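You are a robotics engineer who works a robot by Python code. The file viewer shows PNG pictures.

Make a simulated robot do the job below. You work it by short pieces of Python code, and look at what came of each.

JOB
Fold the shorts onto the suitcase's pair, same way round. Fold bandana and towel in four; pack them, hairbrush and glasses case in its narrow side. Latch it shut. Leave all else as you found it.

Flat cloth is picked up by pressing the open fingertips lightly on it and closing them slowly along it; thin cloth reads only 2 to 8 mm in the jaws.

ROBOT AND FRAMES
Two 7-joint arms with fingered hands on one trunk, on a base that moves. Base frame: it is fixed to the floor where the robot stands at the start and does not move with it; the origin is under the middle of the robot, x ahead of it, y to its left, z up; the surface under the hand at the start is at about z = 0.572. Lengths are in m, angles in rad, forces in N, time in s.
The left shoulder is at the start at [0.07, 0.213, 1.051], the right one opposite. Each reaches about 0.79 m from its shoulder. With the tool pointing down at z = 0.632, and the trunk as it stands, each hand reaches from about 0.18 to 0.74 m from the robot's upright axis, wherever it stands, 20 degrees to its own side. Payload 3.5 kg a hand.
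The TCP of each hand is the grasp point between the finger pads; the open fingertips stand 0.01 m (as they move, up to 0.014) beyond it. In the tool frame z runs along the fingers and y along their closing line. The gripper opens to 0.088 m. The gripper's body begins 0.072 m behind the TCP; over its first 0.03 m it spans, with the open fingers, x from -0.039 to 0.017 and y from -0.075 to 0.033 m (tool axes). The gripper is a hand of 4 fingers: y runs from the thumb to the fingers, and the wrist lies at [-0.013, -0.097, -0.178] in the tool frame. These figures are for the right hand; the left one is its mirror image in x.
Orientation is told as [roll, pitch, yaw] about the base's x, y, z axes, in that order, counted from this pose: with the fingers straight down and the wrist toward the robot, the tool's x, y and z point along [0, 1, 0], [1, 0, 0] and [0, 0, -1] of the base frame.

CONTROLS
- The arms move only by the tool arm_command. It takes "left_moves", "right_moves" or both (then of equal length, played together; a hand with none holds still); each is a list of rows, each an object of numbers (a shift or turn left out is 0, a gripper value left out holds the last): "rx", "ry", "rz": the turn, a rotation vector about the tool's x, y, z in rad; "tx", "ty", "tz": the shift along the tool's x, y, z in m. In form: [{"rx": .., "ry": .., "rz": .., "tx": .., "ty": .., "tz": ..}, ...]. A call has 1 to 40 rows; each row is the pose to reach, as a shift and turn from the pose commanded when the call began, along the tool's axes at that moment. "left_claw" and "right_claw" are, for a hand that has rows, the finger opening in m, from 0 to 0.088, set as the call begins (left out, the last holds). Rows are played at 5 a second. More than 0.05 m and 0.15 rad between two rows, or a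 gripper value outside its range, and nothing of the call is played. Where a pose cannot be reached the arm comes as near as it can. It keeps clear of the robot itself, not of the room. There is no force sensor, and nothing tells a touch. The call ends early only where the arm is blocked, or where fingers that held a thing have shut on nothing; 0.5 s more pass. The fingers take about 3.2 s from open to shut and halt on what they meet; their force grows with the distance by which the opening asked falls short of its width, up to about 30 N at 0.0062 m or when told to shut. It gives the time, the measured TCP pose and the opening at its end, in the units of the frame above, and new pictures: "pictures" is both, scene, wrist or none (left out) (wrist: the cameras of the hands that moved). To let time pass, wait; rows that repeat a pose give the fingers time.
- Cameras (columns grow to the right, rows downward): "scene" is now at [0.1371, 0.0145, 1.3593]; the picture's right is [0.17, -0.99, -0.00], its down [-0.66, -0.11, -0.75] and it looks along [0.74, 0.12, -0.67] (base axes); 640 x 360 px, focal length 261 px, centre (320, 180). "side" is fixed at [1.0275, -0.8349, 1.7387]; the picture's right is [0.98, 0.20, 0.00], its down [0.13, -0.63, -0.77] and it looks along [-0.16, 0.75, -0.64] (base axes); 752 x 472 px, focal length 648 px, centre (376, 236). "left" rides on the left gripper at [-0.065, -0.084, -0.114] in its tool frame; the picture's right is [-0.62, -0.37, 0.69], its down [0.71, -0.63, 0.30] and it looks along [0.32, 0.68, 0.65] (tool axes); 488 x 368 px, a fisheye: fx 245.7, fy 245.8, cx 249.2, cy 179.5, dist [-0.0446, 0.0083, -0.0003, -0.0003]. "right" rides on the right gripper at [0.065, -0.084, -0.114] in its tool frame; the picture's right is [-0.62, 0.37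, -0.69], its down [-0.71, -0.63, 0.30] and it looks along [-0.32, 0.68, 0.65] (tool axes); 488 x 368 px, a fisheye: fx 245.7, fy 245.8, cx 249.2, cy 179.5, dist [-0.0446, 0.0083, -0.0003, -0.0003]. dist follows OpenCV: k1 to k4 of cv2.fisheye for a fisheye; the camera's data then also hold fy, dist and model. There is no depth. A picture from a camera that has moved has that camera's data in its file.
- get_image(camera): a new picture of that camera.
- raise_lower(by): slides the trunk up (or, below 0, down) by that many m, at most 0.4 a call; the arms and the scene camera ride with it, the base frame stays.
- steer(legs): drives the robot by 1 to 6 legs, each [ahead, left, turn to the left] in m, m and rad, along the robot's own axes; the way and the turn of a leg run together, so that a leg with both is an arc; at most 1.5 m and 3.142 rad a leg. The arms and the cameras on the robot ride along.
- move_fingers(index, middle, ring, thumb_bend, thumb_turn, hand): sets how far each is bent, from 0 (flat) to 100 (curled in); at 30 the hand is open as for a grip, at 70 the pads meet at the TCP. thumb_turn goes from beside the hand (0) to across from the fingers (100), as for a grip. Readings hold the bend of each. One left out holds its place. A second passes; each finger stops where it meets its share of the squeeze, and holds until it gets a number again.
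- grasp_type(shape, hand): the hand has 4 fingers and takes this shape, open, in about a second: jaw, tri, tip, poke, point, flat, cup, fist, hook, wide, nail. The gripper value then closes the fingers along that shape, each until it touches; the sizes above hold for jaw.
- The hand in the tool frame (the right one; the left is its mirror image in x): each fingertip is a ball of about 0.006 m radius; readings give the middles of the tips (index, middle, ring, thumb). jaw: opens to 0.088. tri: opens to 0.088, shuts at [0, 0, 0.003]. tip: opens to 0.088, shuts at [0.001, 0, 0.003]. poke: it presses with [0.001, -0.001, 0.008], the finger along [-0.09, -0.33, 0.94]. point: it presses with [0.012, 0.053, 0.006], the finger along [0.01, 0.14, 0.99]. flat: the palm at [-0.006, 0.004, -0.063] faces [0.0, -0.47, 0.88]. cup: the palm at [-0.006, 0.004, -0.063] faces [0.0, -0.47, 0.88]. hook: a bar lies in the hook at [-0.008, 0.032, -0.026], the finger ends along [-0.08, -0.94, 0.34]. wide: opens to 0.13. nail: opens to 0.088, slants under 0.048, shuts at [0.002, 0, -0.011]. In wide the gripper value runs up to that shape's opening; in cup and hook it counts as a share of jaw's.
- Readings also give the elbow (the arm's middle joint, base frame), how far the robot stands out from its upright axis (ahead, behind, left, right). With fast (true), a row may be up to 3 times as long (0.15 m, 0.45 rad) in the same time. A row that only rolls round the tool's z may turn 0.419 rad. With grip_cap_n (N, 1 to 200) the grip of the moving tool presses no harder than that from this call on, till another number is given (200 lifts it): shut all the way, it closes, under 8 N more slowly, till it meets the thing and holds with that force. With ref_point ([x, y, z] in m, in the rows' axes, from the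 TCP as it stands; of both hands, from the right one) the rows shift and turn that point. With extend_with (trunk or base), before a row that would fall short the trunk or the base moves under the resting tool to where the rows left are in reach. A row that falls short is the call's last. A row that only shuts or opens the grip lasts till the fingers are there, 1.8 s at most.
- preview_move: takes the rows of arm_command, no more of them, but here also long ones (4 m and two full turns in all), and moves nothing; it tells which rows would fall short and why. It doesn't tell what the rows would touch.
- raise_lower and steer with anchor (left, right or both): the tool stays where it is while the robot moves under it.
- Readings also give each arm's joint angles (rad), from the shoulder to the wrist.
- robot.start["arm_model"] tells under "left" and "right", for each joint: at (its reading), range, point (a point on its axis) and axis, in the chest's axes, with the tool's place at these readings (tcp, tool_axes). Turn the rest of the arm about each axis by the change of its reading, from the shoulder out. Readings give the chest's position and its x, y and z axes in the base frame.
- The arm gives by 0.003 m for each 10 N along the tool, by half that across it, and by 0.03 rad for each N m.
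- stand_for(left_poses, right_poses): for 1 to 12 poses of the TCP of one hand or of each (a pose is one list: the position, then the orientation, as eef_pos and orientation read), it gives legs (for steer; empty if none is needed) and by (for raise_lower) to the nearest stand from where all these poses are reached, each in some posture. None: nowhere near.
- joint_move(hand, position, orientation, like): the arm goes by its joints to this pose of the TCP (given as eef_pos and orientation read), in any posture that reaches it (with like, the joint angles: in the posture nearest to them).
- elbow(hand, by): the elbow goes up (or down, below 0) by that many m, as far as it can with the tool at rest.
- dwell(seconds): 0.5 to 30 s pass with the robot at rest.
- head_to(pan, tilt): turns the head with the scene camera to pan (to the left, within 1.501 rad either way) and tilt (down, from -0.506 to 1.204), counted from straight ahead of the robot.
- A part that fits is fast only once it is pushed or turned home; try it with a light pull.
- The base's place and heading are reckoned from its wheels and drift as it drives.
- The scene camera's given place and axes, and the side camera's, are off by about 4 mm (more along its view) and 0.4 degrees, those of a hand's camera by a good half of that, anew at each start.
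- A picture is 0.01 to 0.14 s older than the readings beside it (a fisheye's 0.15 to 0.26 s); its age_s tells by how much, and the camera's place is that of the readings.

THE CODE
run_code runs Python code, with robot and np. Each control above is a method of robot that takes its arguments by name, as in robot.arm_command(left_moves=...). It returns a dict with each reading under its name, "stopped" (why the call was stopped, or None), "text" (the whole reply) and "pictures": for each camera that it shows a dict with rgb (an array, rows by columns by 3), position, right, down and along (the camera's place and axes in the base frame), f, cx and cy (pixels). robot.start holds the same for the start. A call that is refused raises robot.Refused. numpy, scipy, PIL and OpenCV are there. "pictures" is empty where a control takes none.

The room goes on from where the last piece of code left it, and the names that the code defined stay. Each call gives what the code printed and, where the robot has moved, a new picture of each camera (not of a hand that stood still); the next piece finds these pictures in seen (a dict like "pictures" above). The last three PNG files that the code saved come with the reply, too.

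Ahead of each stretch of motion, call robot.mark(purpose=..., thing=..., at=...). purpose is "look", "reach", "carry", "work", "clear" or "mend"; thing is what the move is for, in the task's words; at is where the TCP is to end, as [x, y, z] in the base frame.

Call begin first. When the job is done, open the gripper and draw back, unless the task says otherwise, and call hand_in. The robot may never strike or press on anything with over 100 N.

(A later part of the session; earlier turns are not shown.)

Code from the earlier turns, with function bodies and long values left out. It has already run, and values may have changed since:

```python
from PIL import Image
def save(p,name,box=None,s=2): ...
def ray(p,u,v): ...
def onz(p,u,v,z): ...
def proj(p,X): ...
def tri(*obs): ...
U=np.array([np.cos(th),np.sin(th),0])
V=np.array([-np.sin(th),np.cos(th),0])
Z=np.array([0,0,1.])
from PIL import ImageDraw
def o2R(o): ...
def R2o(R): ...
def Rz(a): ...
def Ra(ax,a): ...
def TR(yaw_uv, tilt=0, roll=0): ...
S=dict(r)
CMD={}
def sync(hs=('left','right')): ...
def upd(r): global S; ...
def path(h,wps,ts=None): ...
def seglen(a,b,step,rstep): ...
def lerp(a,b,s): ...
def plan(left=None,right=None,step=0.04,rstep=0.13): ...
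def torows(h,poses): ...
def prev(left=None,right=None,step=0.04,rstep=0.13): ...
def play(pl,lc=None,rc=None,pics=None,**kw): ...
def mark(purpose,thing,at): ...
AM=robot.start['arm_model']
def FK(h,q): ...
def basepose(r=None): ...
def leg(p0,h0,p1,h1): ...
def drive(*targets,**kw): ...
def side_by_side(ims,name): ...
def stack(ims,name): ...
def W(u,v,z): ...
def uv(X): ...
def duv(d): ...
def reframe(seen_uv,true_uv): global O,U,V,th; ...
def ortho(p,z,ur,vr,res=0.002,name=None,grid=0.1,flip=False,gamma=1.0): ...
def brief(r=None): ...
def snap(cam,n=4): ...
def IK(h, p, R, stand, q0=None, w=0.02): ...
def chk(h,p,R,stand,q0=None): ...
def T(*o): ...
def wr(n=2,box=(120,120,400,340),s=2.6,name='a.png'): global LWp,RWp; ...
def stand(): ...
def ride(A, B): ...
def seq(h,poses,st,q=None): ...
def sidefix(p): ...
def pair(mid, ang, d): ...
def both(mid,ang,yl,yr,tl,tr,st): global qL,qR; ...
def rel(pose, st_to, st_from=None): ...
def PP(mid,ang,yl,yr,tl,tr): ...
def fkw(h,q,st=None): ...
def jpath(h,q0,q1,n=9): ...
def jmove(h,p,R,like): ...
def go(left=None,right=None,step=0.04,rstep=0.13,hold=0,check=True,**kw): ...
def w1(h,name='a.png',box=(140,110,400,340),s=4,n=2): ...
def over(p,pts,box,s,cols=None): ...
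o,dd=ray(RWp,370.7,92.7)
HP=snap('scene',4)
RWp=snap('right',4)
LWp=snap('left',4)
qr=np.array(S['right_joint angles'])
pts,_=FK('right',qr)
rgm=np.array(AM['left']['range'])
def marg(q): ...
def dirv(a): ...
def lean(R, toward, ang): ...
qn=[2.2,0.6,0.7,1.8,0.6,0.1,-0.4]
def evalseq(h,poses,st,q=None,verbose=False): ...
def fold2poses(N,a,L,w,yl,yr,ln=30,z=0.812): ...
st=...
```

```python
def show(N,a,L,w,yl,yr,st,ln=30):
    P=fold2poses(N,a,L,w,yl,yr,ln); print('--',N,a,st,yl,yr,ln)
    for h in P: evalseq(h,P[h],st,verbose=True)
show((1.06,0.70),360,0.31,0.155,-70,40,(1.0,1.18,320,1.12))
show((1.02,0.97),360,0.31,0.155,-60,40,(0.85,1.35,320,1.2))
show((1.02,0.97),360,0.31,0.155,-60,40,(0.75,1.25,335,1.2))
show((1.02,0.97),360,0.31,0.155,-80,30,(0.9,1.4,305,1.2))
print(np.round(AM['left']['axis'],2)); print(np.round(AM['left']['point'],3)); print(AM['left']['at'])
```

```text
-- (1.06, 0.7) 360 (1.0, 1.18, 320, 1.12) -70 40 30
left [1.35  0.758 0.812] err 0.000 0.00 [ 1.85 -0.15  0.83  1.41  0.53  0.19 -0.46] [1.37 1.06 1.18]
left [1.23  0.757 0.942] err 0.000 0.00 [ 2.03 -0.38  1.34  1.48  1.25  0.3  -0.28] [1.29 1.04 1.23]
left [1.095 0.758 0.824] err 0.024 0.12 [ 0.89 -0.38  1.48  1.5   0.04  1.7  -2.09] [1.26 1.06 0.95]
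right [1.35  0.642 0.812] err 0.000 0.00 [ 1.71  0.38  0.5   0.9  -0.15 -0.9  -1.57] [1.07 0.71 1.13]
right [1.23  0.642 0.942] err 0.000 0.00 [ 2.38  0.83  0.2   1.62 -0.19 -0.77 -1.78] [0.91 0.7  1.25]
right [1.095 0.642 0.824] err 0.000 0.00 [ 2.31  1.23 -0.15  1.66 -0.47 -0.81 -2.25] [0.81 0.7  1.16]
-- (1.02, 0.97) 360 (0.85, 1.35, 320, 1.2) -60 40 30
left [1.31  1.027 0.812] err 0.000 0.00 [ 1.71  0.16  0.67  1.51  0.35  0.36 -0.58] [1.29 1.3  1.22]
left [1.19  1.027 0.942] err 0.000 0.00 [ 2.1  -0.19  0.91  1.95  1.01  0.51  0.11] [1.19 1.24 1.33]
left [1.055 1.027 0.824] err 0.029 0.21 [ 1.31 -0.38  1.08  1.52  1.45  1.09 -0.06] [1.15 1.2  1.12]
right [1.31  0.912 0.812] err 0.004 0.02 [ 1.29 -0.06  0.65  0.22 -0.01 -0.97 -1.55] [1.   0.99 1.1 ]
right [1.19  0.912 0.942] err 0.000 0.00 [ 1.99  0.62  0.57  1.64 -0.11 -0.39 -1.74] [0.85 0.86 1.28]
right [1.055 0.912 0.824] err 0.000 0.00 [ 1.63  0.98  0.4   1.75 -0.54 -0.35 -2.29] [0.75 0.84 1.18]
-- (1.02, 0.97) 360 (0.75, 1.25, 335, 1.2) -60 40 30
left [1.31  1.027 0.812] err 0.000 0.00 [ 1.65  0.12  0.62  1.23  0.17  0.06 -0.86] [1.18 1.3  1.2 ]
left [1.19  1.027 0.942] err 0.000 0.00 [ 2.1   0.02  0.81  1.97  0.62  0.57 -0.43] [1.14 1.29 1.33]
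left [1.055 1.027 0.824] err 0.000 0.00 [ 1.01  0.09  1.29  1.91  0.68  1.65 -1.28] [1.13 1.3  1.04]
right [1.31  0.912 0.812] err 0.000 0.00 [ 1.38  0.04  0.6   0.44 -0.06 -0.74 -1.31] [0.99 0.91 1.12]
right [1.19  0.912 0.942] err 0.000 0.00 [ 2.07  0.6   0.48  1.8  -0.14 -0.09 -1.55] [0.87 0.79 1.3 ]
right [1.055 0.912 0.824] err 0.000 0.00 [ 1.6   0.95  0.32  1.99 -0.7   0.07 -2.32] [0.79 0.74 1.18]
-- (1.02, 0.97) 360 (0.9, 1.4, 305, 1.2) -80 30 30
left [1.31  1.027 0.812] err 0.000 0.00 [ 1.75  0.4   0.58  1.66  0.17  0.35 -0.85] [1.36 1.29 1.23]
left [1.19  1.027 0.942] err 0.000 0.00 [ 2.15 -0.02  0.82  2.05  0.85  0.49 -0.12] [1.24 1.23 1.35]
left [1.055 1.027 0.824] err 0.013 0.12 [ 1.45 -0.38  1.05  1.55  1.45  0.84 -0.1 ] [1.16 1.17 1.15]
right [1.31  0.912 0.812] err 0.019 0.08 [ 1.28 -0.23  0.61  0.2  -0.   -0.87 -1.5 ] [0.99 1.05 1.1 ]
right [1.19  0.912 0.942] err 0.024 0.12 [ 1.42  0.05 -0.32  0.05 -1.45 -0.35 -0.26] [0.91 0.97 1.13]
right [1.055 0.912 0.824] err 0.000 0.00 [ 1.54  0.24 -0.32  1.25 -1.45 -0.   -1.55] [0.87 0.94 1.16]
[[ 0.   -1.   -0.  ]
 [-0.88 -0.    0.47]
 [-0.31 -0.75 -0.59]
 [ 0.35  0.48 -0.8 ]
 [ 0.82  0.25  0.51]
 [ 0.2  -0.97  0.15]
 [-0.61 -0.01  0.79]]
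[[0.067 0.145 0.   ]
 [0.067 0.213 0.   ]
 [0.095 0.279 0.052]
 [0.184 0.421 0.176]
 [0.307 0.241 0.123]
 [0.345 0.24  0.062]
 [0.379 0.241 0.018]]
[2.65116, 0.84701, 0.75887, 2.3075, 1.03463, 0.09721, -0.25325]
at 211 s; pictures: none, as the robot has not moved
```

```python
def fold1poses(Cp,a,wd,yl,yr,z0=0.812,ln=25):
    # Cp: far free corner at the right hand's end; drag toward -f then fold back
    A=dirv(a); Bk=dirv(a+90); out={}
    for h,off,y in (('left',wd+0.02,yl),('right',0.02,yr)):
        R=TR(y); b=W(Cp[0],Cp[1],z0)+A*off
        out[h]=[(b-Bk*0.10+Z*0.31,lean(R,a-90,15)),(b+Bk*0.10+Z*0.17,lean(R,a-90,15)),(b+Bk*0.22+Z*0.08,lean(R,a-90,5)),(b+Bk*0.12+Z*0.10,lean(R,a+90,10)),(b+Bk*0.02+Z*0.008,lean(R,a+90,ln))]
    return out
for st in (stand(),(1.16,1.47,272,1.268),(1.16,1.45,272,1.2)):
    P=fold1poses((1.0,0.92),345,0.27,250,268); print(st)
    for h in P: evalseq(h,P[h],st,verbose=True)
show((1.02,0.995),345,0.31,0.155,-55,45,(0.80,1.30,325,1.2),25)
show((1.02,0.995),345,0.31,0.155,-55,45,(0.80,1.30,318,1.2),25)
```

```text
(np.float64(1.1443133595567074), np.float64(1.3810421723120976), np.float64(274.4459903382922), 1.268)
left [1.254 0.748 1.122] err 0.000 0.00 [ 2.16  0.34  0.77  1.6   0.38  0.16 -0.68] [1.46 1.08 1.41]
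left [1.306 0.942 0.982] err 0.000 0.00 [ 1.98  0.73  0.51  2.31 -0.03  0.84 -1.14] [1.57 1.12 1.34]
left [1.337 1.057 0.892] err 0.000 0.00 [ 1.58  0.94  0.39  2.4  -0.52  0.9  -1.8 ] [1.61 1.16 1.24]
left [1.311 0.961 0.912] err 0.000 0.00 [ 1.92  0.49  0.6   2.07  0.43  0.43 -0.68] [1.51 1.07 1.34]
left [1.285 0.864 0.82 ] err 0.000 0.00 [ 1.57  0.1   0.61  1.16  0.48 -0.21 -0.71] [1.4  1.03 1.25]
right [0.993 0.818 1.122] err 0.000 0.00 [ 2.4   0.47  0.69  2.09  0.9   0.46 -0.04] [0.84 1.08 1.45]
right [1.045 1.011 0.982] err 0.014 0.07 [ 2.01 -0.38  0.67  2.49  1.45  0.66  1.46] [1.08 1.05 1.36]
right [1.076 1.127 0.892] err 0.022 0.21 [ 1.67 -0.38  0.7   2.43  1.45  0.72  1.46] [1.09 1.03 1.27]
right [1.05  1.031 0.912] err 0.000 0.00 [1.86 0.17 0.71 2.37 1.01 0.74 0.61] [0.93 1.   1.33]
right [1.024 0.934 0.82 ] err 0.000 0.00 [ 1.68  0.37  0.56  1.72  0.47  0.22 -0.16] [0.87 1.   1.28]
(1.16, 1.47, 272, 1.268)
left [1.254 0.748 1.122] err 0.000 0.00 [ 2.01  0.17  0.71  1.09  0.31 -0.09 -0.71] [1.42 1.13 1.37]
left [1.306 0.942 0.982] err 0.000 0.00 [ 2.02  0.53  0.49  2.02  0.03  0.65 -0.88] [1.52 1.16 1.36]
left [1.337 1.057 0.892] err 0.000 0.00 [ 1.83  0.63  0.34  2.19 -0.18  0.8  -1.13] [1.55 1.17 1.31]
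left [1.311 0.961 0.912] err 0.000 0.00 [ 1.92  0.34  0.52  1.74  0.33  0.18 -0.63] [1.47 1.13 1.34]
left [1.285 0.864 0.82 ] err 0.001 0.00 [ 1.29 -0.14  0.14  0.31  0.1  -0.78 -0.37] [1.34 1.13 1.16]
right [0.993 0.818 1.122] err 0.000 0.00 [ 2.23  0.4   0.7   1.65  0.71  0.31 -0.34] [0.86 1.15 1.42]
right [1.045 1.011 0.982] err 0.000 0.00 [ 2.02 -0.01  0.64  2.27  1.22  0.85  0.8 ] [0.98 1.11 1.38]
right [1.076 1.127 0.892] err 0.001 0.01 [ 1.69 -0.38  0.57  2.3   1.45  0.83  1.38] [1.08 1.12 1.28]
right [1.05  1.031 0.912] err 0.000 0.00 [1.99 0.19 0.52 2.08 0.58 0.49 0.17] [0.92 1.11 1.36]
right [1.024 0.934 0.82 ] err 0.000 0.00 [ 1.64  0.18  0.43  1.27  0.33 -0.14 -0.18] [0.92 1.09 1.26]
(1.16, 1.45, 272, 1.2)
left [1.254 0.748 1.122] err 0.000 0.00 [ 2.17  0.21  0.75  1.2   0.41 -0.15 -0.69] [1.43 1.13 1.35]
left [1.306 0.942 0.982] err 0.000 0.00 [ 2.24  0.61  0.56  2.19  0.25  0.6  -0.75] [1.54 1.18 1.34]
left [1.337 1.057 0.892] err 0.000 0.00 [ 2.07  0.77  0.41  2.41  0.13  0.8  -0.98] [1.58 1.18 1.28]
left [1.311 0.961 0.912] err 0.000 0.00 [ 2.11  0.43  0.6   1.93  0.47  0.15 -0.58] [1.49 1.14 1.32]
left [1.285 0.864 0.82 ] err 0.000 0.00 [ 1.66  0.01  0.49  0.93  0.44 -0.51 -0.64] [1.37 1.09 1.2 ]
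right [0.993 0.818 1.122] err 0.000 0.00 [ 2.4   0.42  0.73  1.71  0.81  0.19 -0.31] [0.85 1.16 1.39]
right [1.045 1.011 0.982] err 0.000 0.00 [ 2.32 -0.05  0.7   2.46  1.14  0.67  0.86] [0.99 1.14 1.39]
right [1.076 1.127 0.892] err 0.012 0.04 [ 1.94 -0.38  0.79  2.49  1.45  0.61  1.42] [1.09 1.12 1.28]
right [1.05  1.031 0.912] err 0.000 0.00 [2.11 0.36 0.75 2.25 0.87 0.42 0.23] [0.87 1.11 1.33]
right [1.024 0.934 0.82 ] err 0.000 0.00 [ 1.8   0.35  0.64  1.54  0.57 -0.06 -0.26] [0.87 1.08 1.24]
-- (1.02, 0.995) 345 (0.8, 1.3, 325, 1.2) -55 45 25
left [1.315 0.975 0.812] err 0.000 0.00 [ 1.64  0.09  0.62  1.18  0.17  0.03 -0.85] [1.23 1.27 1.2 ]
left [1.2   1.006 0.942] err 0.000 0.00 [ 2.09  0.07  0.79  1.97  0.55  0.54 -0.48] [1.2  1.28 1.33]
left [1.069 1.041 0.824] err 0.000 0.00 [ 1.07  0.17  1.26  2.    0.66  1.56 -1.21] [1.21 1.3  1.05]
right [1.285 0.864 0.812] err 0.000 0.00 [ 1.41  0.08  0.59  0.51 -0.08 -0.71 -1.31] [0.97 0.91 1.13]
right [1.17  0.895 0.942] err 0.000 0.00 [ 2.1   0.57  0.46  1.81 -0.1  -0.09 -1.51] [0.84 0.83 1.31]
right [1.039 0.93  0.824] err 0.000 0.00 [ 1.67  0.91  0.3   2.07 -0.61  0.19 -2.29] [0.76 0.79 1.19]
-- (1.02, 0.995) 345 (0.8, 1.3, 318, 1.2) -55 45 25
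left [1.315 0.975 0.812] err 0.000 0.00 [ 1.69  0.27  0.6   1.35  0.16  0.13 -0.86] [1.26 1.26 1.21]
left [1.2   1.006 0.942] err 0.000 0.00 [ 2.12  0.2   0.73  2.08  0.59  0.6  -0.42] [1.22 1.26 1.34]
left [1.069 1.041 0.824] err 0.000 0.00 [ 1.07  0.29  1.22  2.08  0.47  1.64 -1.31] [1.22 1.28 1.05]
right [1.285 0.864 0.812] err 0.010 0.04 [ 1.29 -0.14  0.62  0.2  -0.   -0.83 -1.38] [0.95 0.95 1.1 ]
right [1.17  0.895 0.942] err 0.000 0.00 [ 2.    0.43  0.59  1.69 -0.06 -0.15 -1.5 ] [0.83 0.84 1.29]
right [1.039 0.93  0.824] err 0.000 0.00 [ 1.64  0.76  0.4   2.   -0.54  0.18 -2.21] [0.75 0.8  1.19]
at 211 s; pictures: none, as the robot has not moved
```

```python
Rg=TR(232,0,58); Pg=W(1.221,0.792,1.082)
pre=Pg+dirv(125)*0.065+Z*0.005
wps=[(W(1.06,0.93,1.02),TR(285,0,18)),(W(1.12,0.88,1.065),TR(252,0,42)),(pre,Rg)]
seq('right',wps+[(Pg,Rg)],stand())
r=prev(right=wps+[(Pg,Rg)])
```

```text
right [1.06 0.93 1.02] err 0.000 0.00 q [ 1.79  0.96  1.18  2.27  0.74  0.47 -0.52] elb [0.73 1.08 1.3 ]
right [1.12  0.88  1.065] err 0.000 0.00 q [1.73 0.75 1.29 2.24 0.84 0.83 0.31] elb [0.78 1.04 1.3 ]
right [1.184 0.845 1.087] err 0.000 0.00 q [1.72 0.24 1.28 2.02 1.45 1.1  1.4 ] elb [0.92 1.   1.31]
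right [1.221 0.792 1.082] err 0.000 0.00 q [1.79 0.16 1.15 1.75 1.   0.98 1.04] elb [0.94 1.   1.32]
every row is in reach
right fingertips at the last pose, as now bent (base frame): [[1.355, -0.244, 1.085], [1.354, -0.237, 1.073], [1.352, -0.227, 1.063], [1.397, -0.234, 1.081]]
at 211 s; pictures: scene, side
```

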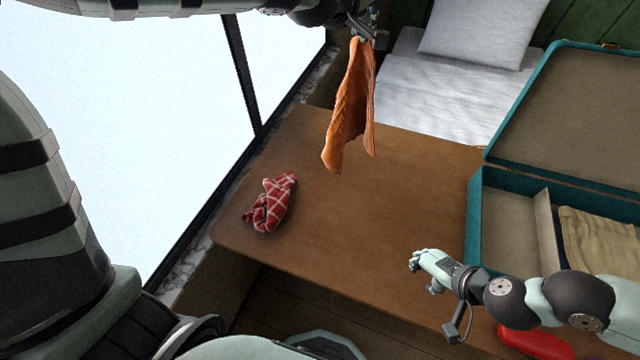

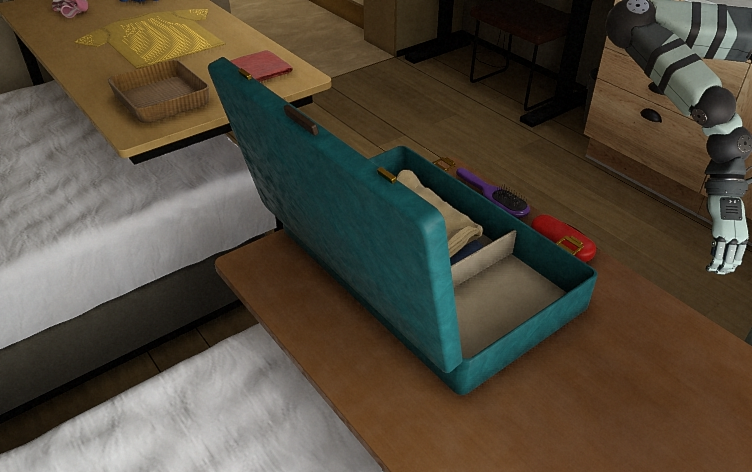

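```python
Rg=TR(242,0,58); Pg=W(1.221,0.792,1.082)
pre=Pg+dirv(128)*0.065+Z*0.005
wps=[(W(1.06,0.93,1.02),TR(287,0,18)),(W(1.12,0.88,1.065),TR(260,0,42)),(pre,Rg)]
seq('right',wps+[(Pg,Rg)],stand())
mark('reach','bandana',Pg)
go(right=wps,rc=0.06,step=0.04,rstep=0.14); brief()
HP=snap('scene',2); RWp=snap('right',2); LWp=snap('left',2)
save(HP,'a.png',box=(280,0,520,260),s=4); save(RWp,'b.png',s=2.5); save(LWp,'c.png',box=(240,170,488,368),s=4)
```

```text
right [1.06 0.93 1.02] err 0.000 0.00 q [ 1.79  0.97  1.18  2.26  0.72  0.43 -0.58] elb [0.72 1.09 1.3 ]
right [1.12  0.88  1.065] err 0.000 0.00 q [ 1.7   0.85  1.28  2.21  0.63  0.7  -0.01] elb [0.75 1.06 1.29]
right [1.181 0.843 1.087] err 0.000 0.00 q [1.52 0.59 1.44 2.1  0.69 1.11 0.35] elb [0.82 1.02 1.25]
right [1.221 0.792 1.082] err 0.000 0.00 q [1.54 0.44 1.39 1.82 0.54 0.99 0.24] elb [0.86 1.   1.25]
t 214.4 stopped None base [1.1443 1.381 ] 274.4 chest z 1.2681
  left [1.2763 0.7753 1.3293] err [ 1.5 -1.4 -0.6] rot err 0.1 open 0.0 elb [1.44 1.19 1.52] q [2.728, 0.288, 0.641, 1.738, 0.463, 0.068, -0.288]
  right [1.1801 0.8429 1.087 ] err [-0.9 -0.4  0. ] rot err 0.2 open 0.0577 elb [0.82 1.02 1.27] q [1.606, 0.562, 1.36, 2.101, 0.726, 1.094, 0.466]
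at 215 s; pictures: scene, right, side, a.png, b.png, c.png
```

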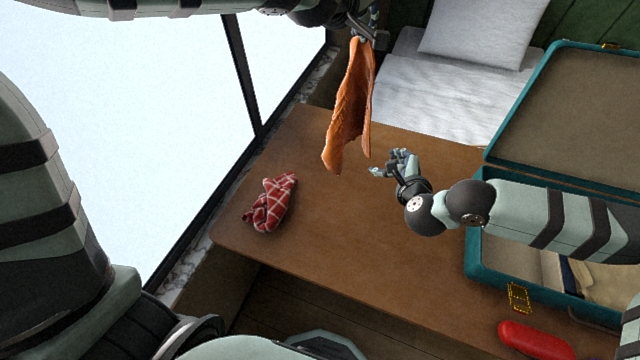

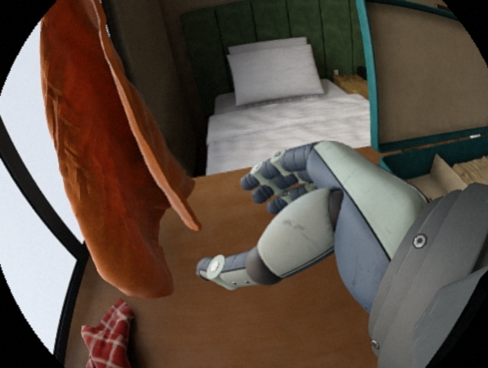

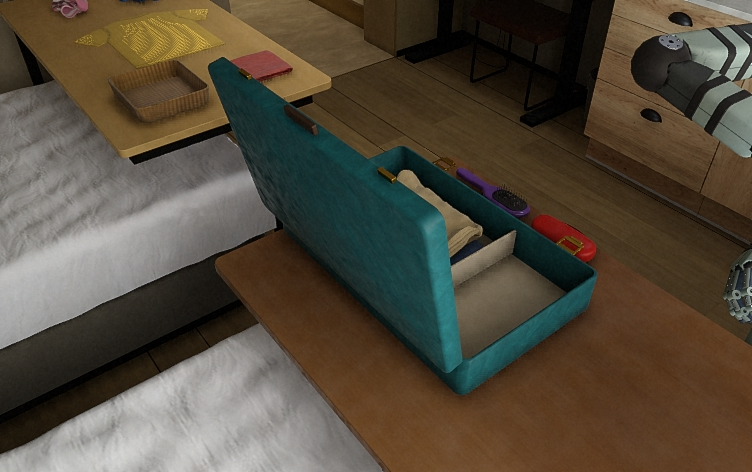

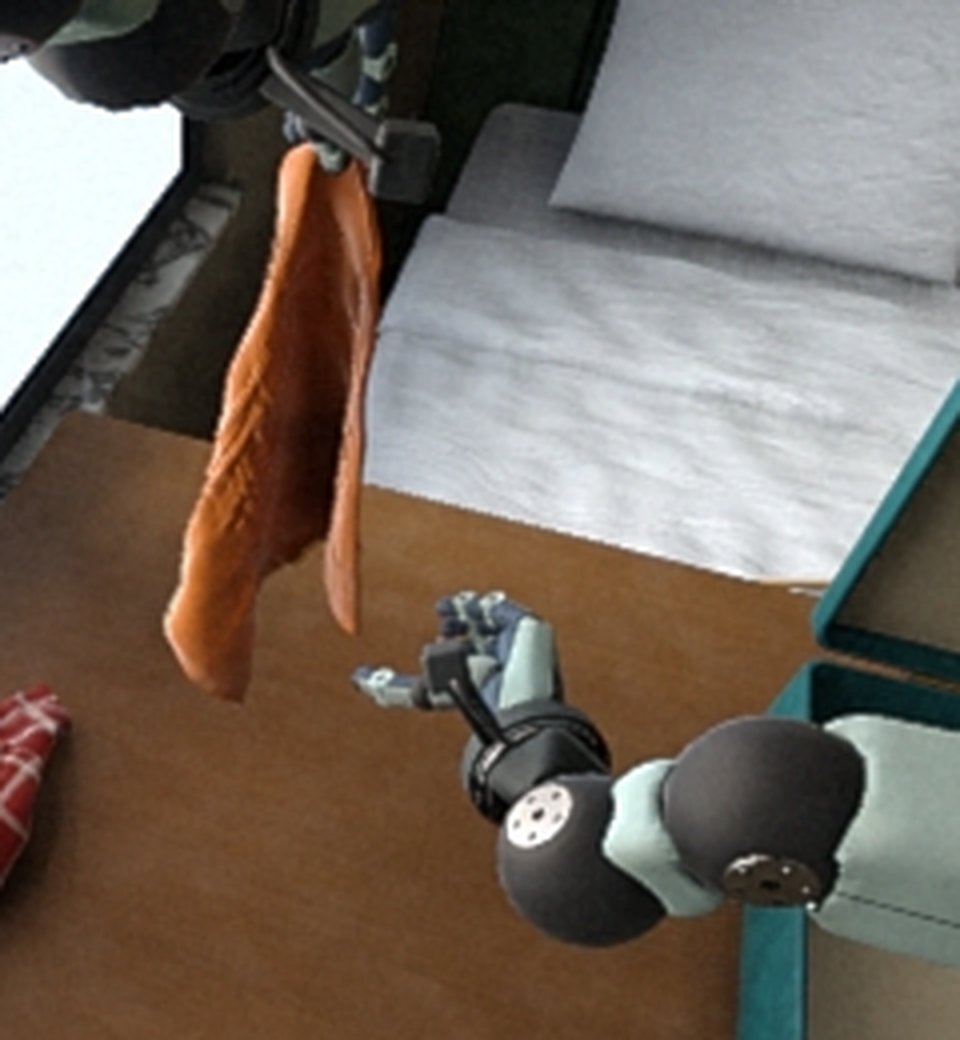

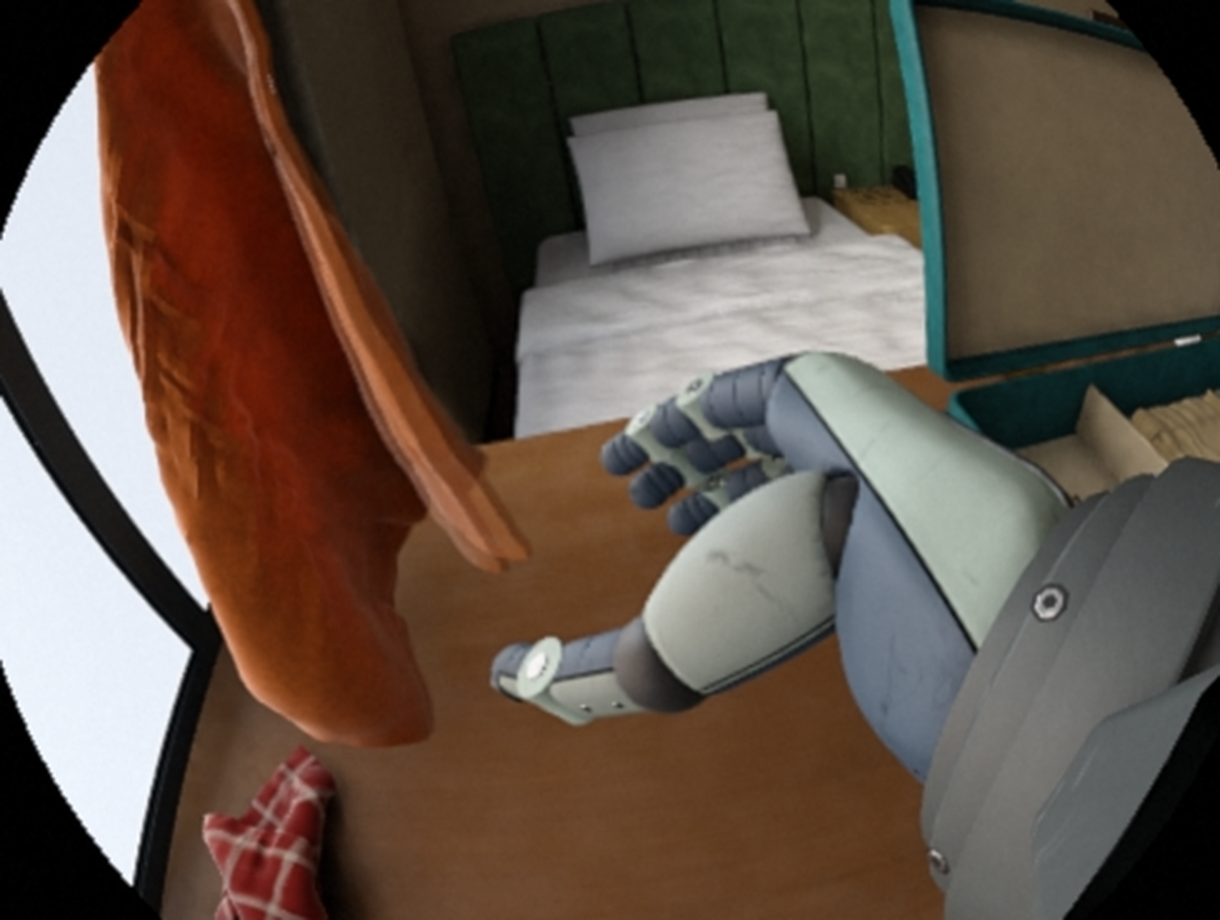

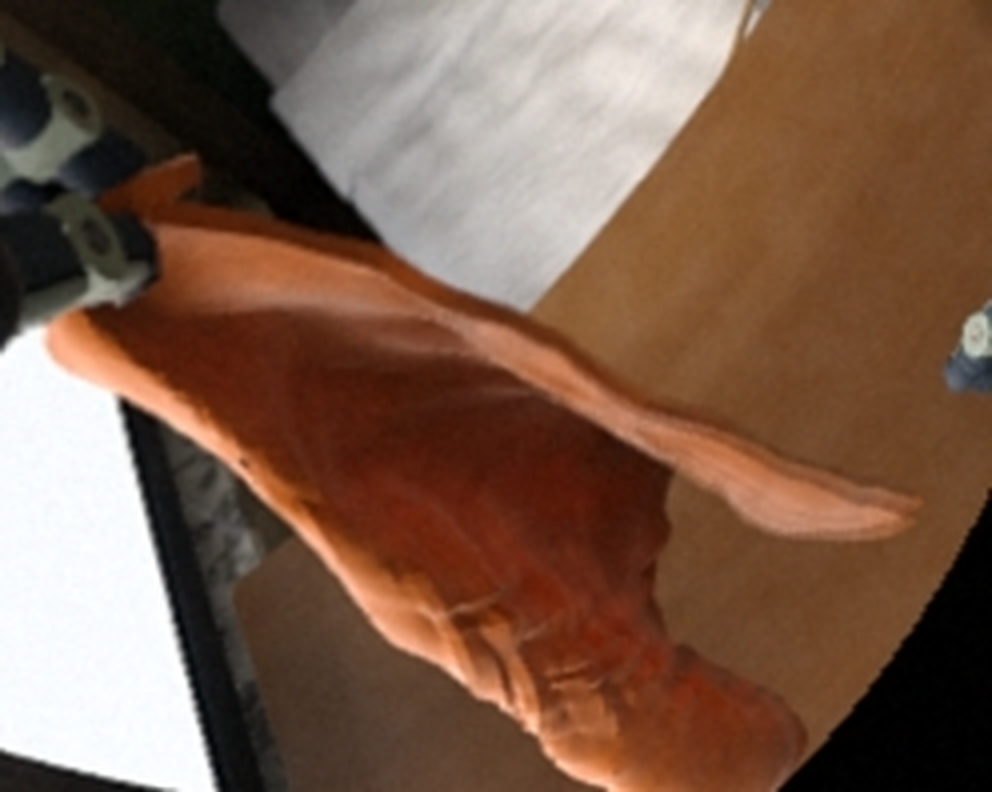

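```python
print(T((HP,368.3,158),(RWp,207,224),(LWp,469.5,297)))
print(T((RWp,207,224),(LWp,469.5,297)))
RW2=snap('right',1); H2=snap('scene',1); L2=snap('left',1)
side_by_side([Image.fromarray(RW2['rgb']).crop((120,100,300,300)).resize((720,800),Image.LANCZOS),Image.fromarray(H2['rgb']).crop((340,110,420,190)).resize((560,560),Image.LANCZOS),Image.fromarray(L2['rgb']).crop((400,250,488,330)).resize((528,480),Image.LANCZOS)],'a.png')
print({k:v for k,v in S.items() if 'finger' in k or 'tip' in k})
```

```text
(array([1.2101, 0.8177, 1.0607]), array([0.0067, 0.0043, 0.0027]))
(array([1.2066, 0.8183, 1.0634]), array([0.0011, 0.0011]))
{'left_fingertips': [[-0.0054, 0.005, 0.0044], [0.0084, 0.0038, 0.0037], [0.0228, -0.0011, -0.0001], [0.0011, -0.008, 0.0014]], 'right_fingertips': [[0.0051, 0.0368, 0.0024], [-0.0089, 0.0349, 0.0041], [-0.022, 0.0365, -0.0007], [-0.0003, -0.0362, 0.0018]]}
at 216 s; pictures: a.png
```

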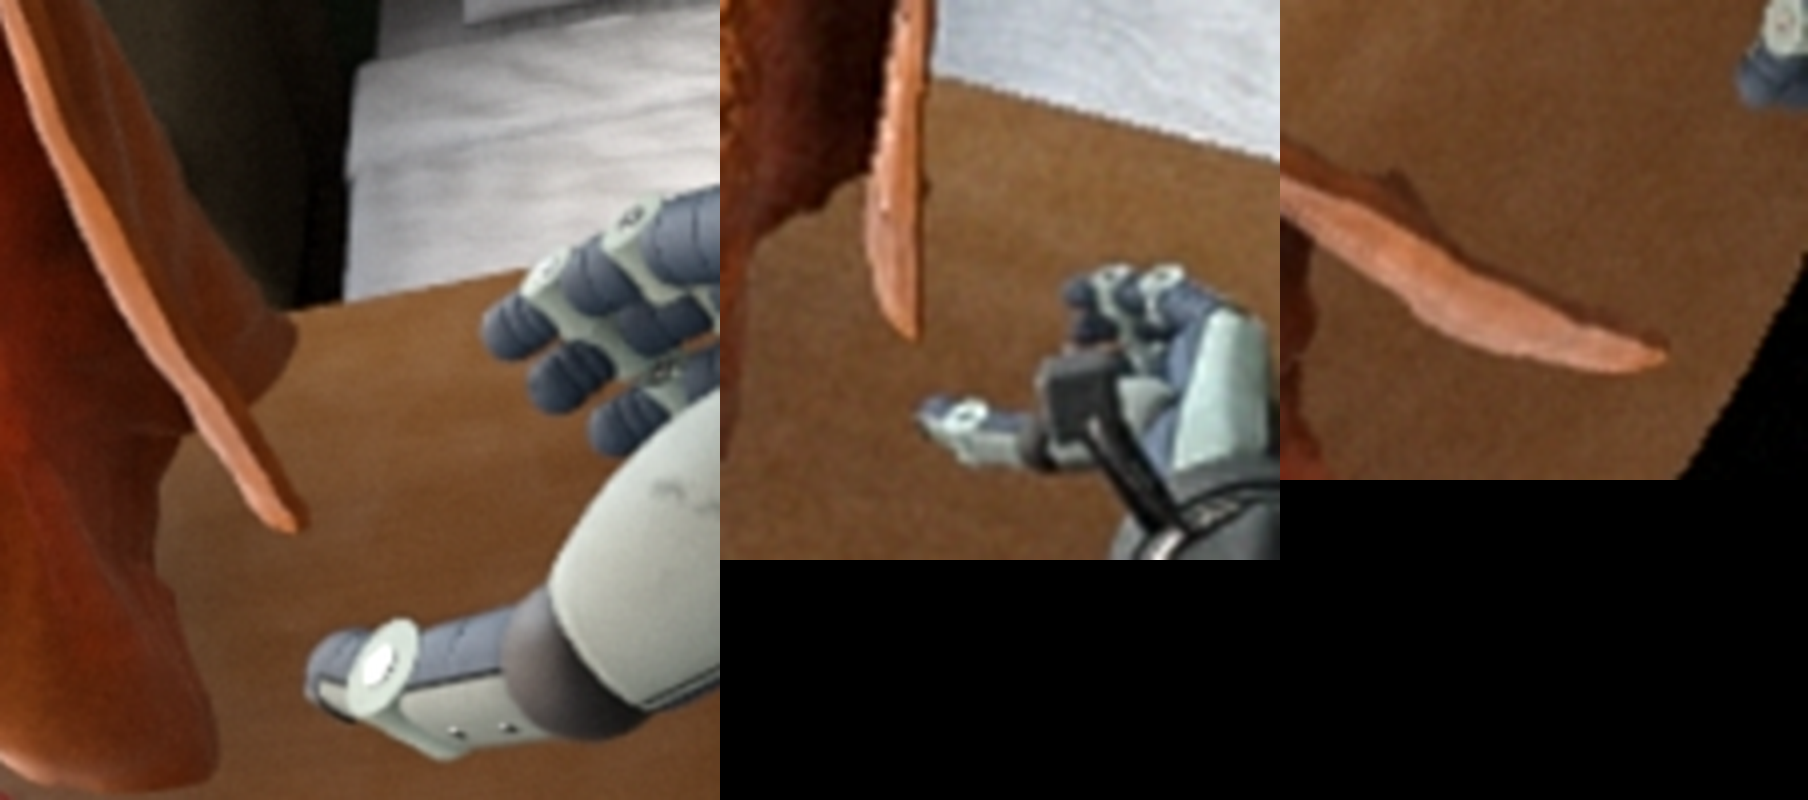

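```python
Pg=W(1.223,0.793,1.078)
mark('reach','bandana',Pg)
go(right=[(Pg,Rg)],step=0.025)
go(right=[(Pg,Rg)],rc=0,hold=8); brief()
HP=snap('scene',2); RWp=snap('right',2); LWp=snap('left',2)
save(HP,'a.png',box=(280,0,520,260),s=4); save(RWp,'b.png',box=(60,60,380,368),s=3)
```

```text
t 221.1 stopped None base [1.1443 1.381 ] 274.4 chest z 1.2681
  left [1.2762 0.7755 1.3294] err [ 1.5 -1.2 -0.5] rot err 0.1 open 0.0 elb [1.44 1.19 1.52] q [2.728, 0.288, 0.641, 1.74, 0.463, 0.07, -0.288]
  right [1.2226 0.7926 1.0779] err [-0.4 -0.4 -0.1] rot err 0.1 open 0.0 elb [0.87 1.   1.27] q [1.613, 0.405, 1.295, 1.824, 0.538, 0.984, 0.333]
at 221 s; pictures: scene, right, side, a.png, b.png
```

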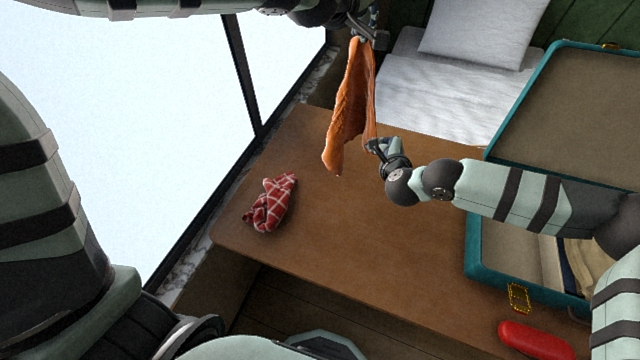

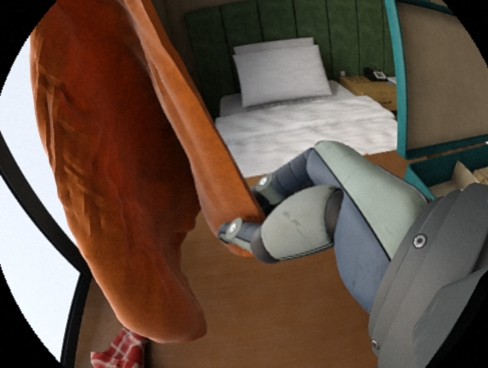

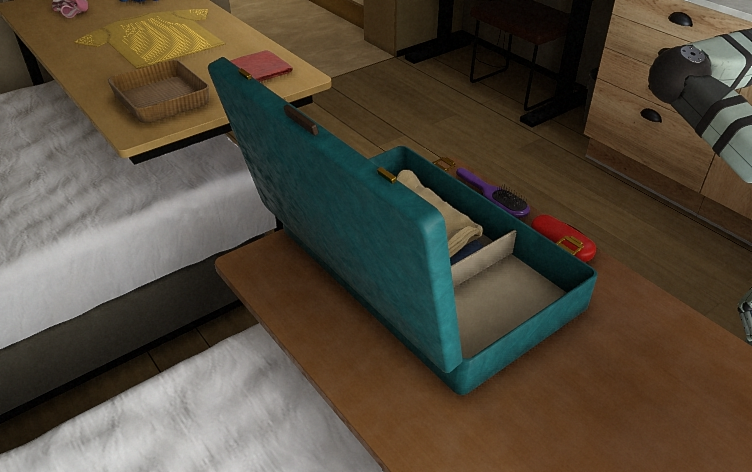

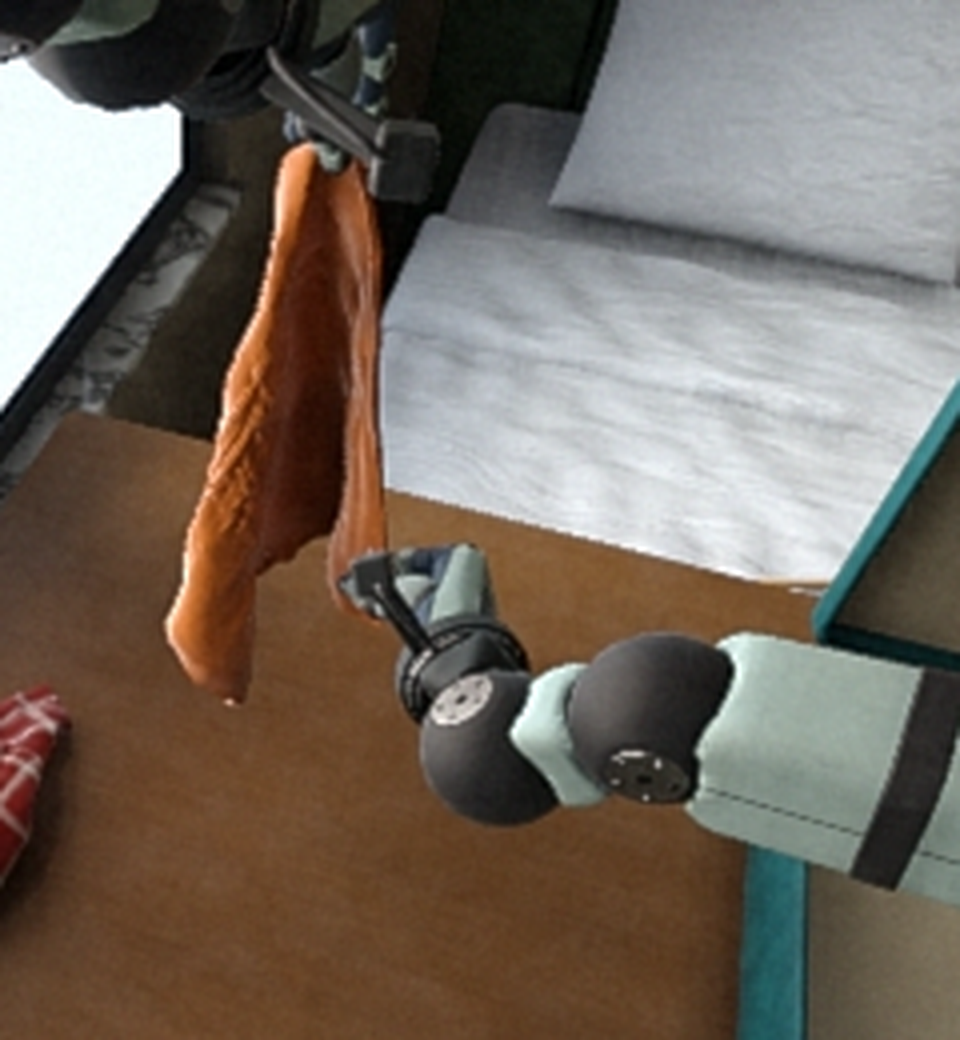

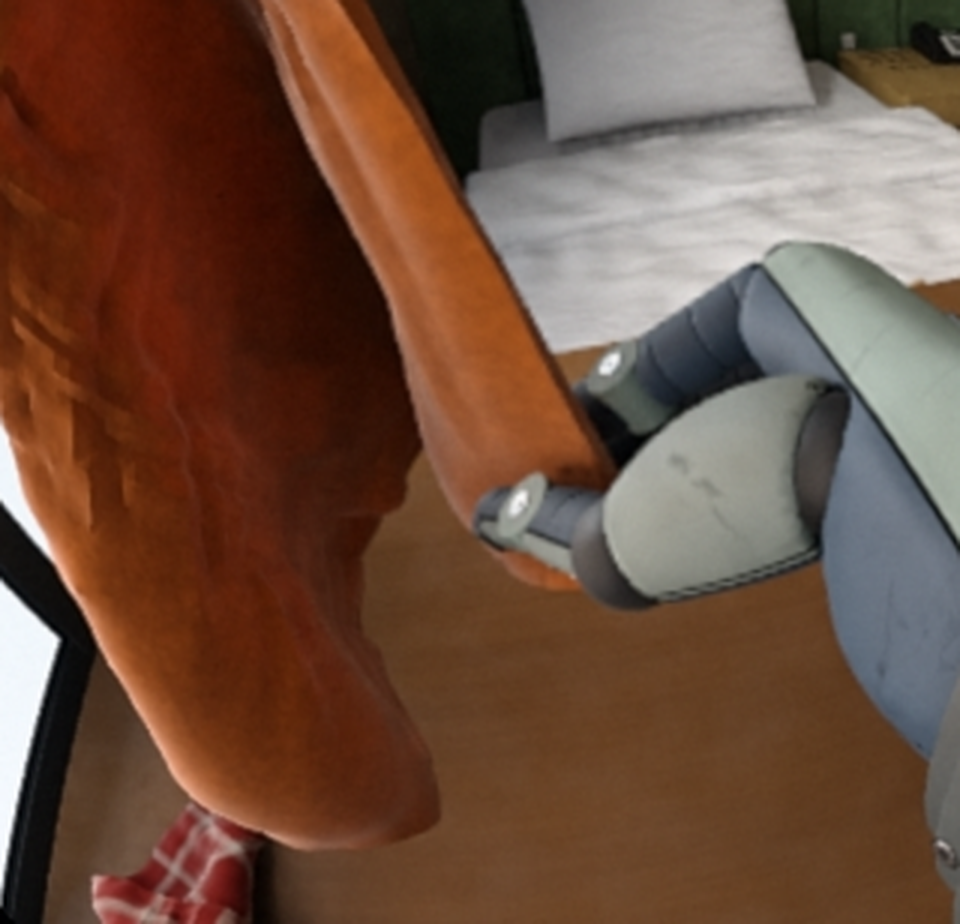

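```python
def pairpath(L1,R1,n=4,dist=None):
    (pl0,Rl0),(pr0,Rr0)=CMD['left'],CMD['right']; (pl1,Rl1),(pr1,Rr1)=L1,R1
    m0,m1=(pl0+pr0)/2,(pl1+pr1)/2; d0,d1=pl0-pr0,pl1-pr1; l0,l1=np.linalg.norm(d0),np.linalg.norm(d1)
    ax=np.cross(d0,d1); an=np.arctan2(np.linalg.norm(ax),d0@d1); ax=ax/max(np.linalg.norm(ax),1e-9)
    Lw=[];Rw=[]
    for i in range(1,n+1):
        t=i/n; dd=Ra(ax,an*t)@d0/l0*(l0+(l1-l0)*t); m=m0+(m1-m0)*t
        Lw.append((m+dd/2,lerp((pl0,Rl0),(pl1,Rl1),t)[1])); Rw.append((m-dd/2,lerp((pr0,Rr0),(pr1,Rr1),t)[1]))
    return Lw,Rw
a1=345; A1=dirv(a1)
mid=W(1.145,0.81,1.19)
L1=(mid+A1*0.127,lean(TR(252),255,18)); R1=(mid-A1*0.127,lean(TR(278),255,18))
Lw,Rw=pairpath(L1,R1,6)
seq('left',Lw,stand()); seq('right',Rw,stand())
mark('work','bandana',R1[0])
go(left=Lw,right=Rw,step=0.025,rstep=0.1); brief()
HP=snap('scene',1); RWp=snap('right',1); LWp=snap('left',1)
save(HP,'a.png',box=(280,30,560,280),s=4)
side_by_side([Image.fromarray(p['rgb']).resize((854,644),Image.LANCZOS) for p in (LWp,RWp)],'b.png')
```

```text
left [1.284 0.774 1.318] err 0.000 0.00 q [ 2.7   0.31  0.62  1.73  0.43  0.05 -0.34] elb [1.45 1.19 1.52]
left [1.29  0.772 1.3  ] err 0.000 0.00 q [ 2.66  0.33  0.6   1.73  0.39  0.04 -0.39] elb [1.45 1.18 1.51]
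left [1.293 0.771 1.277] err 0.000 0.00 q [ 2.63  0.34  0.59  1.74  0.35  0.04 -0.43] elb [1.46 1.17 1.5 ]
left [1.29  0.771 1.25 ] err 0.000 0.00 q [ 2.58  0.34  0.57  1.75  0.32  0.06 -0.46] elb [1.46 1.16 1.5 ]
left [1.282 0.773 1.221] err 0.000 0.00 q [ 2.53  0.33  0.57  1.76  0.29  0.09 -0.48] elb [1.46 1.15 1.49]
left [1.268 0.777 1.19 ] err 0.000 0.00 q [ 2.47  0.3   0.57  1.77  0.27  0.13 -0.49] elb [1.45 1.13 1.48]
right [1.179 0.804 1.085] err 0.000 0.00 q [1.71 0.51 1.28 1.93 0.71 0.91 0.29] elb [0.84 1.01 1.3 ]
right [1.138 0.815 1.098] err 0.000 0.00 q [1.82 0.59 1.27 2.02 0.86 0.83 0.23] elb [0.82 1.03 1.32]
right [1.101 0.824 1.117] err 0.000 0.00 q [1.93 0.64 1.26 2.09 1.   0.73 0.15] elb [0.8  1.04 1.35]
right [1.069 0.832 1.139] err 0.000 0.00 q [2.04 0.68 1.25 2.13 1.12 0.62 0.03] elb [0.79 1.06 1.37]
right [1.043 0.838 1.164] err 0.000 0.00 q [ 2.15  0.69  1.26  2.14  1.22  0.52 -0.1 ] elb [0.79 1.07 1.4 ]
right [1.022 0.843 1.19 ] err 0.000 0.00 q [ 2.24  0.68  1.26  2.14  1.31  0.44 -0.25] elb [0.79 1.08 1.42]
t 225.2 stopped None base [1.1443 1.381 ] 274.4 chest z 1.2683
  left [1.2658 0.7772 1.1893] err [-1.8  0.1 -0.7] rot err 0.3 open 0.0 elb [1.45 1.14 1.48] q [2.48, 0.3, 0.564, 1.78, 0.265, 0.126, -0.478]
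  right [1.0218 0.8425 1.1907] err [-0.6 -0.4  0.7] rot err 0.1 open 0.0 elb [0.79 1.09 1.43] q [2.327, 0.642, 1.162, 2.152, 1.244, 0.414, -0.215]
at 226 s; pictures: scene, right, left, side, a.png, b.png
```

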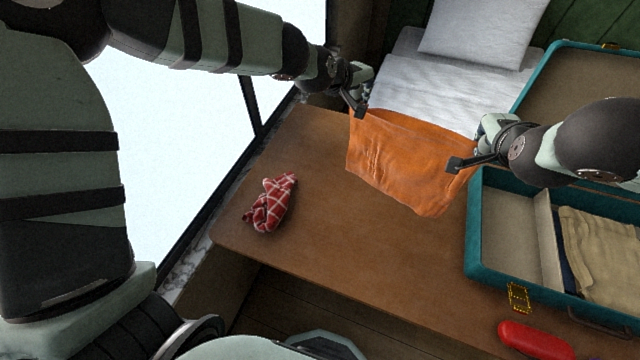

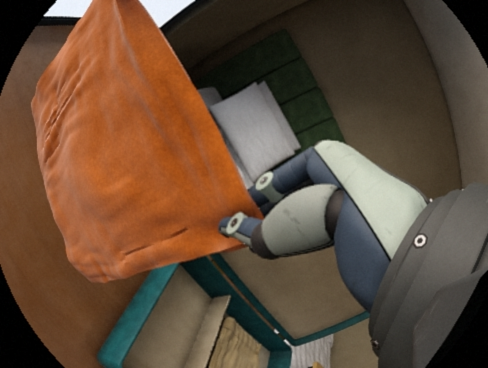

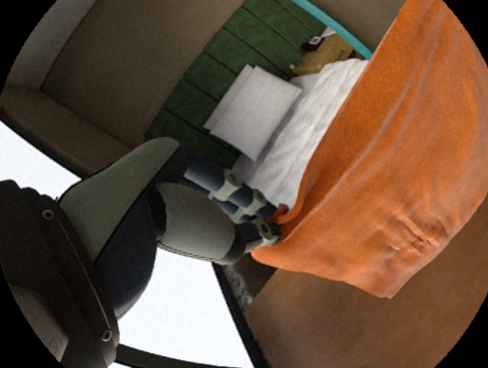

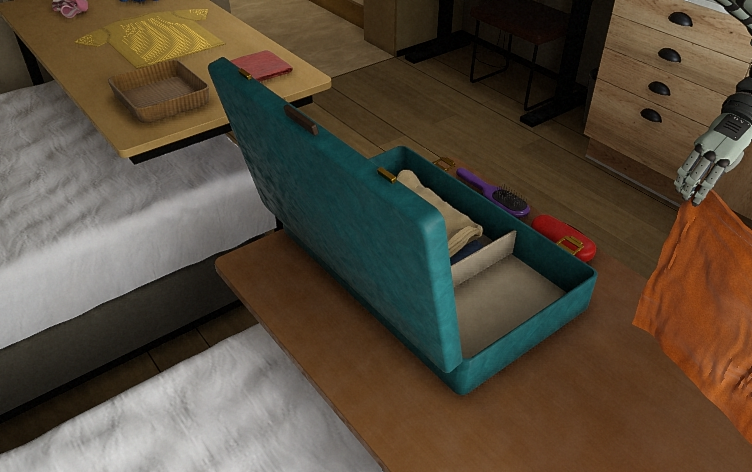

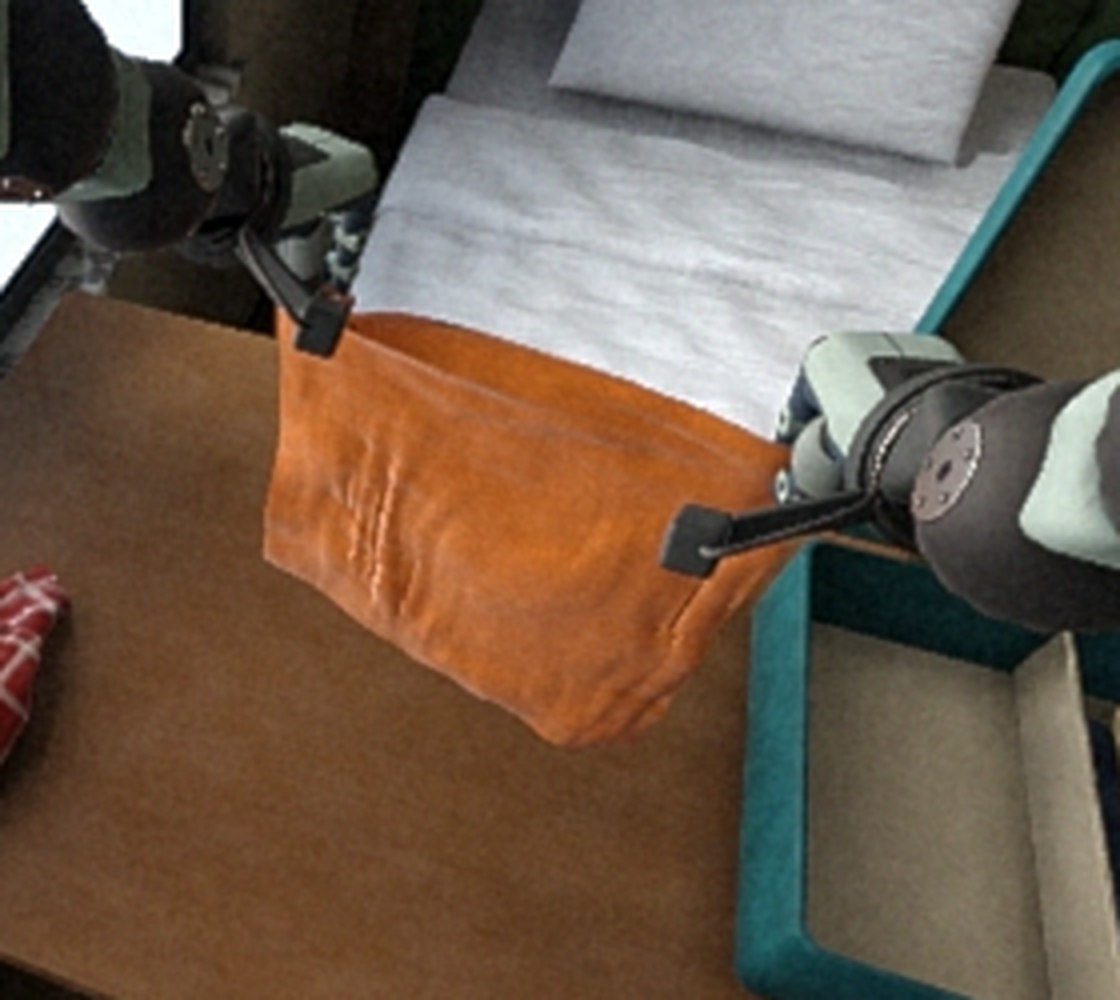

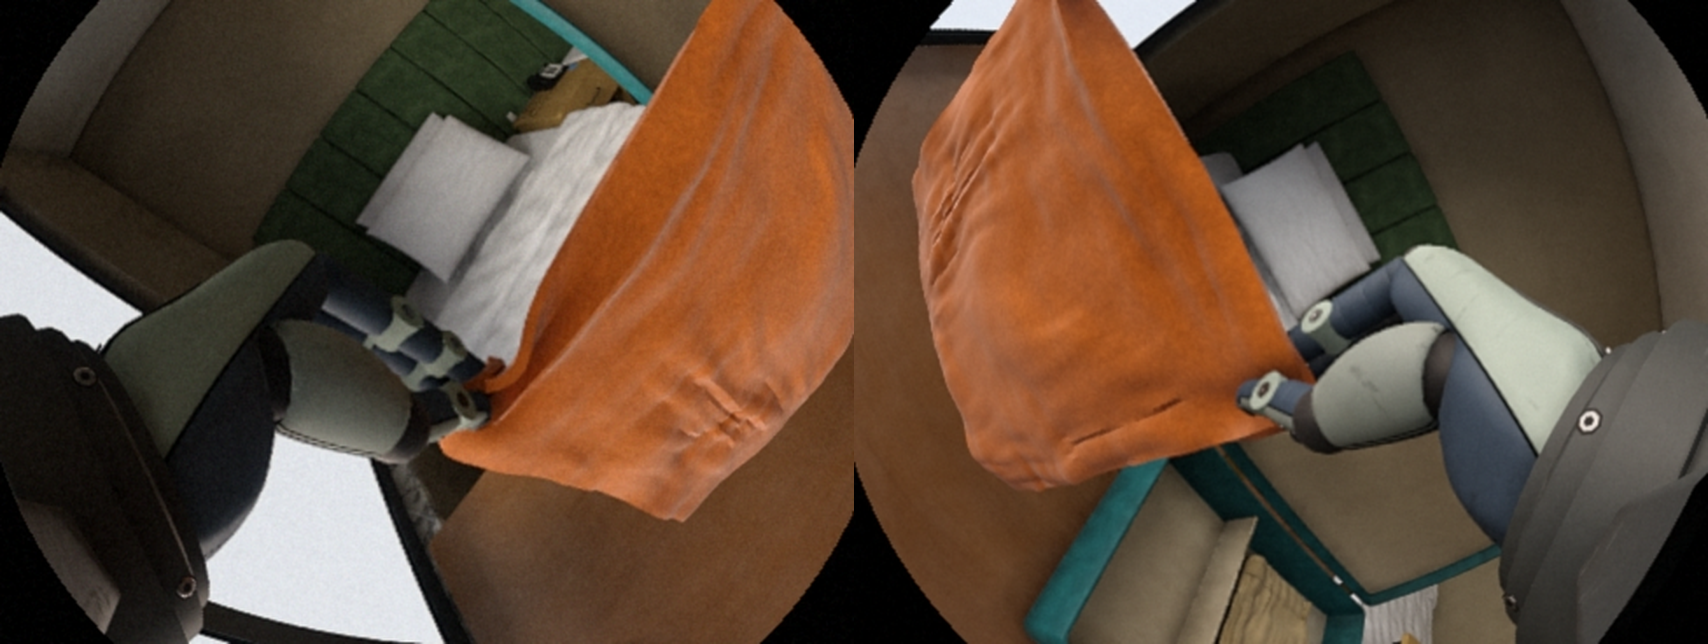

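```python
import time
time.sleep(2.3)
HP=snap('scene',1); SP=sidefix(snap('side',1)); RWp=snap('right',1); LWp=snap('left',1)
side_by_side([Image.fromarray(HP['rgb']).crop((330,90,500,230)).resize((1020,840),Image.LANCZOS),Image.fromarray(SP['rgb']).crop((612,160,752,472)).resize((420,936),Image.LANCZOS)],'a.png')
side_by_side([Image.fromarray(p['rgb']).resize((854,644),Image.LANCZOS) for p in (LWp,RWp)],'b.png')
save(LWp,'c.png',box=(210,160,350,300),s=7)
```

```text
at 226 s; pictures: a.png, b.png, c.png
```

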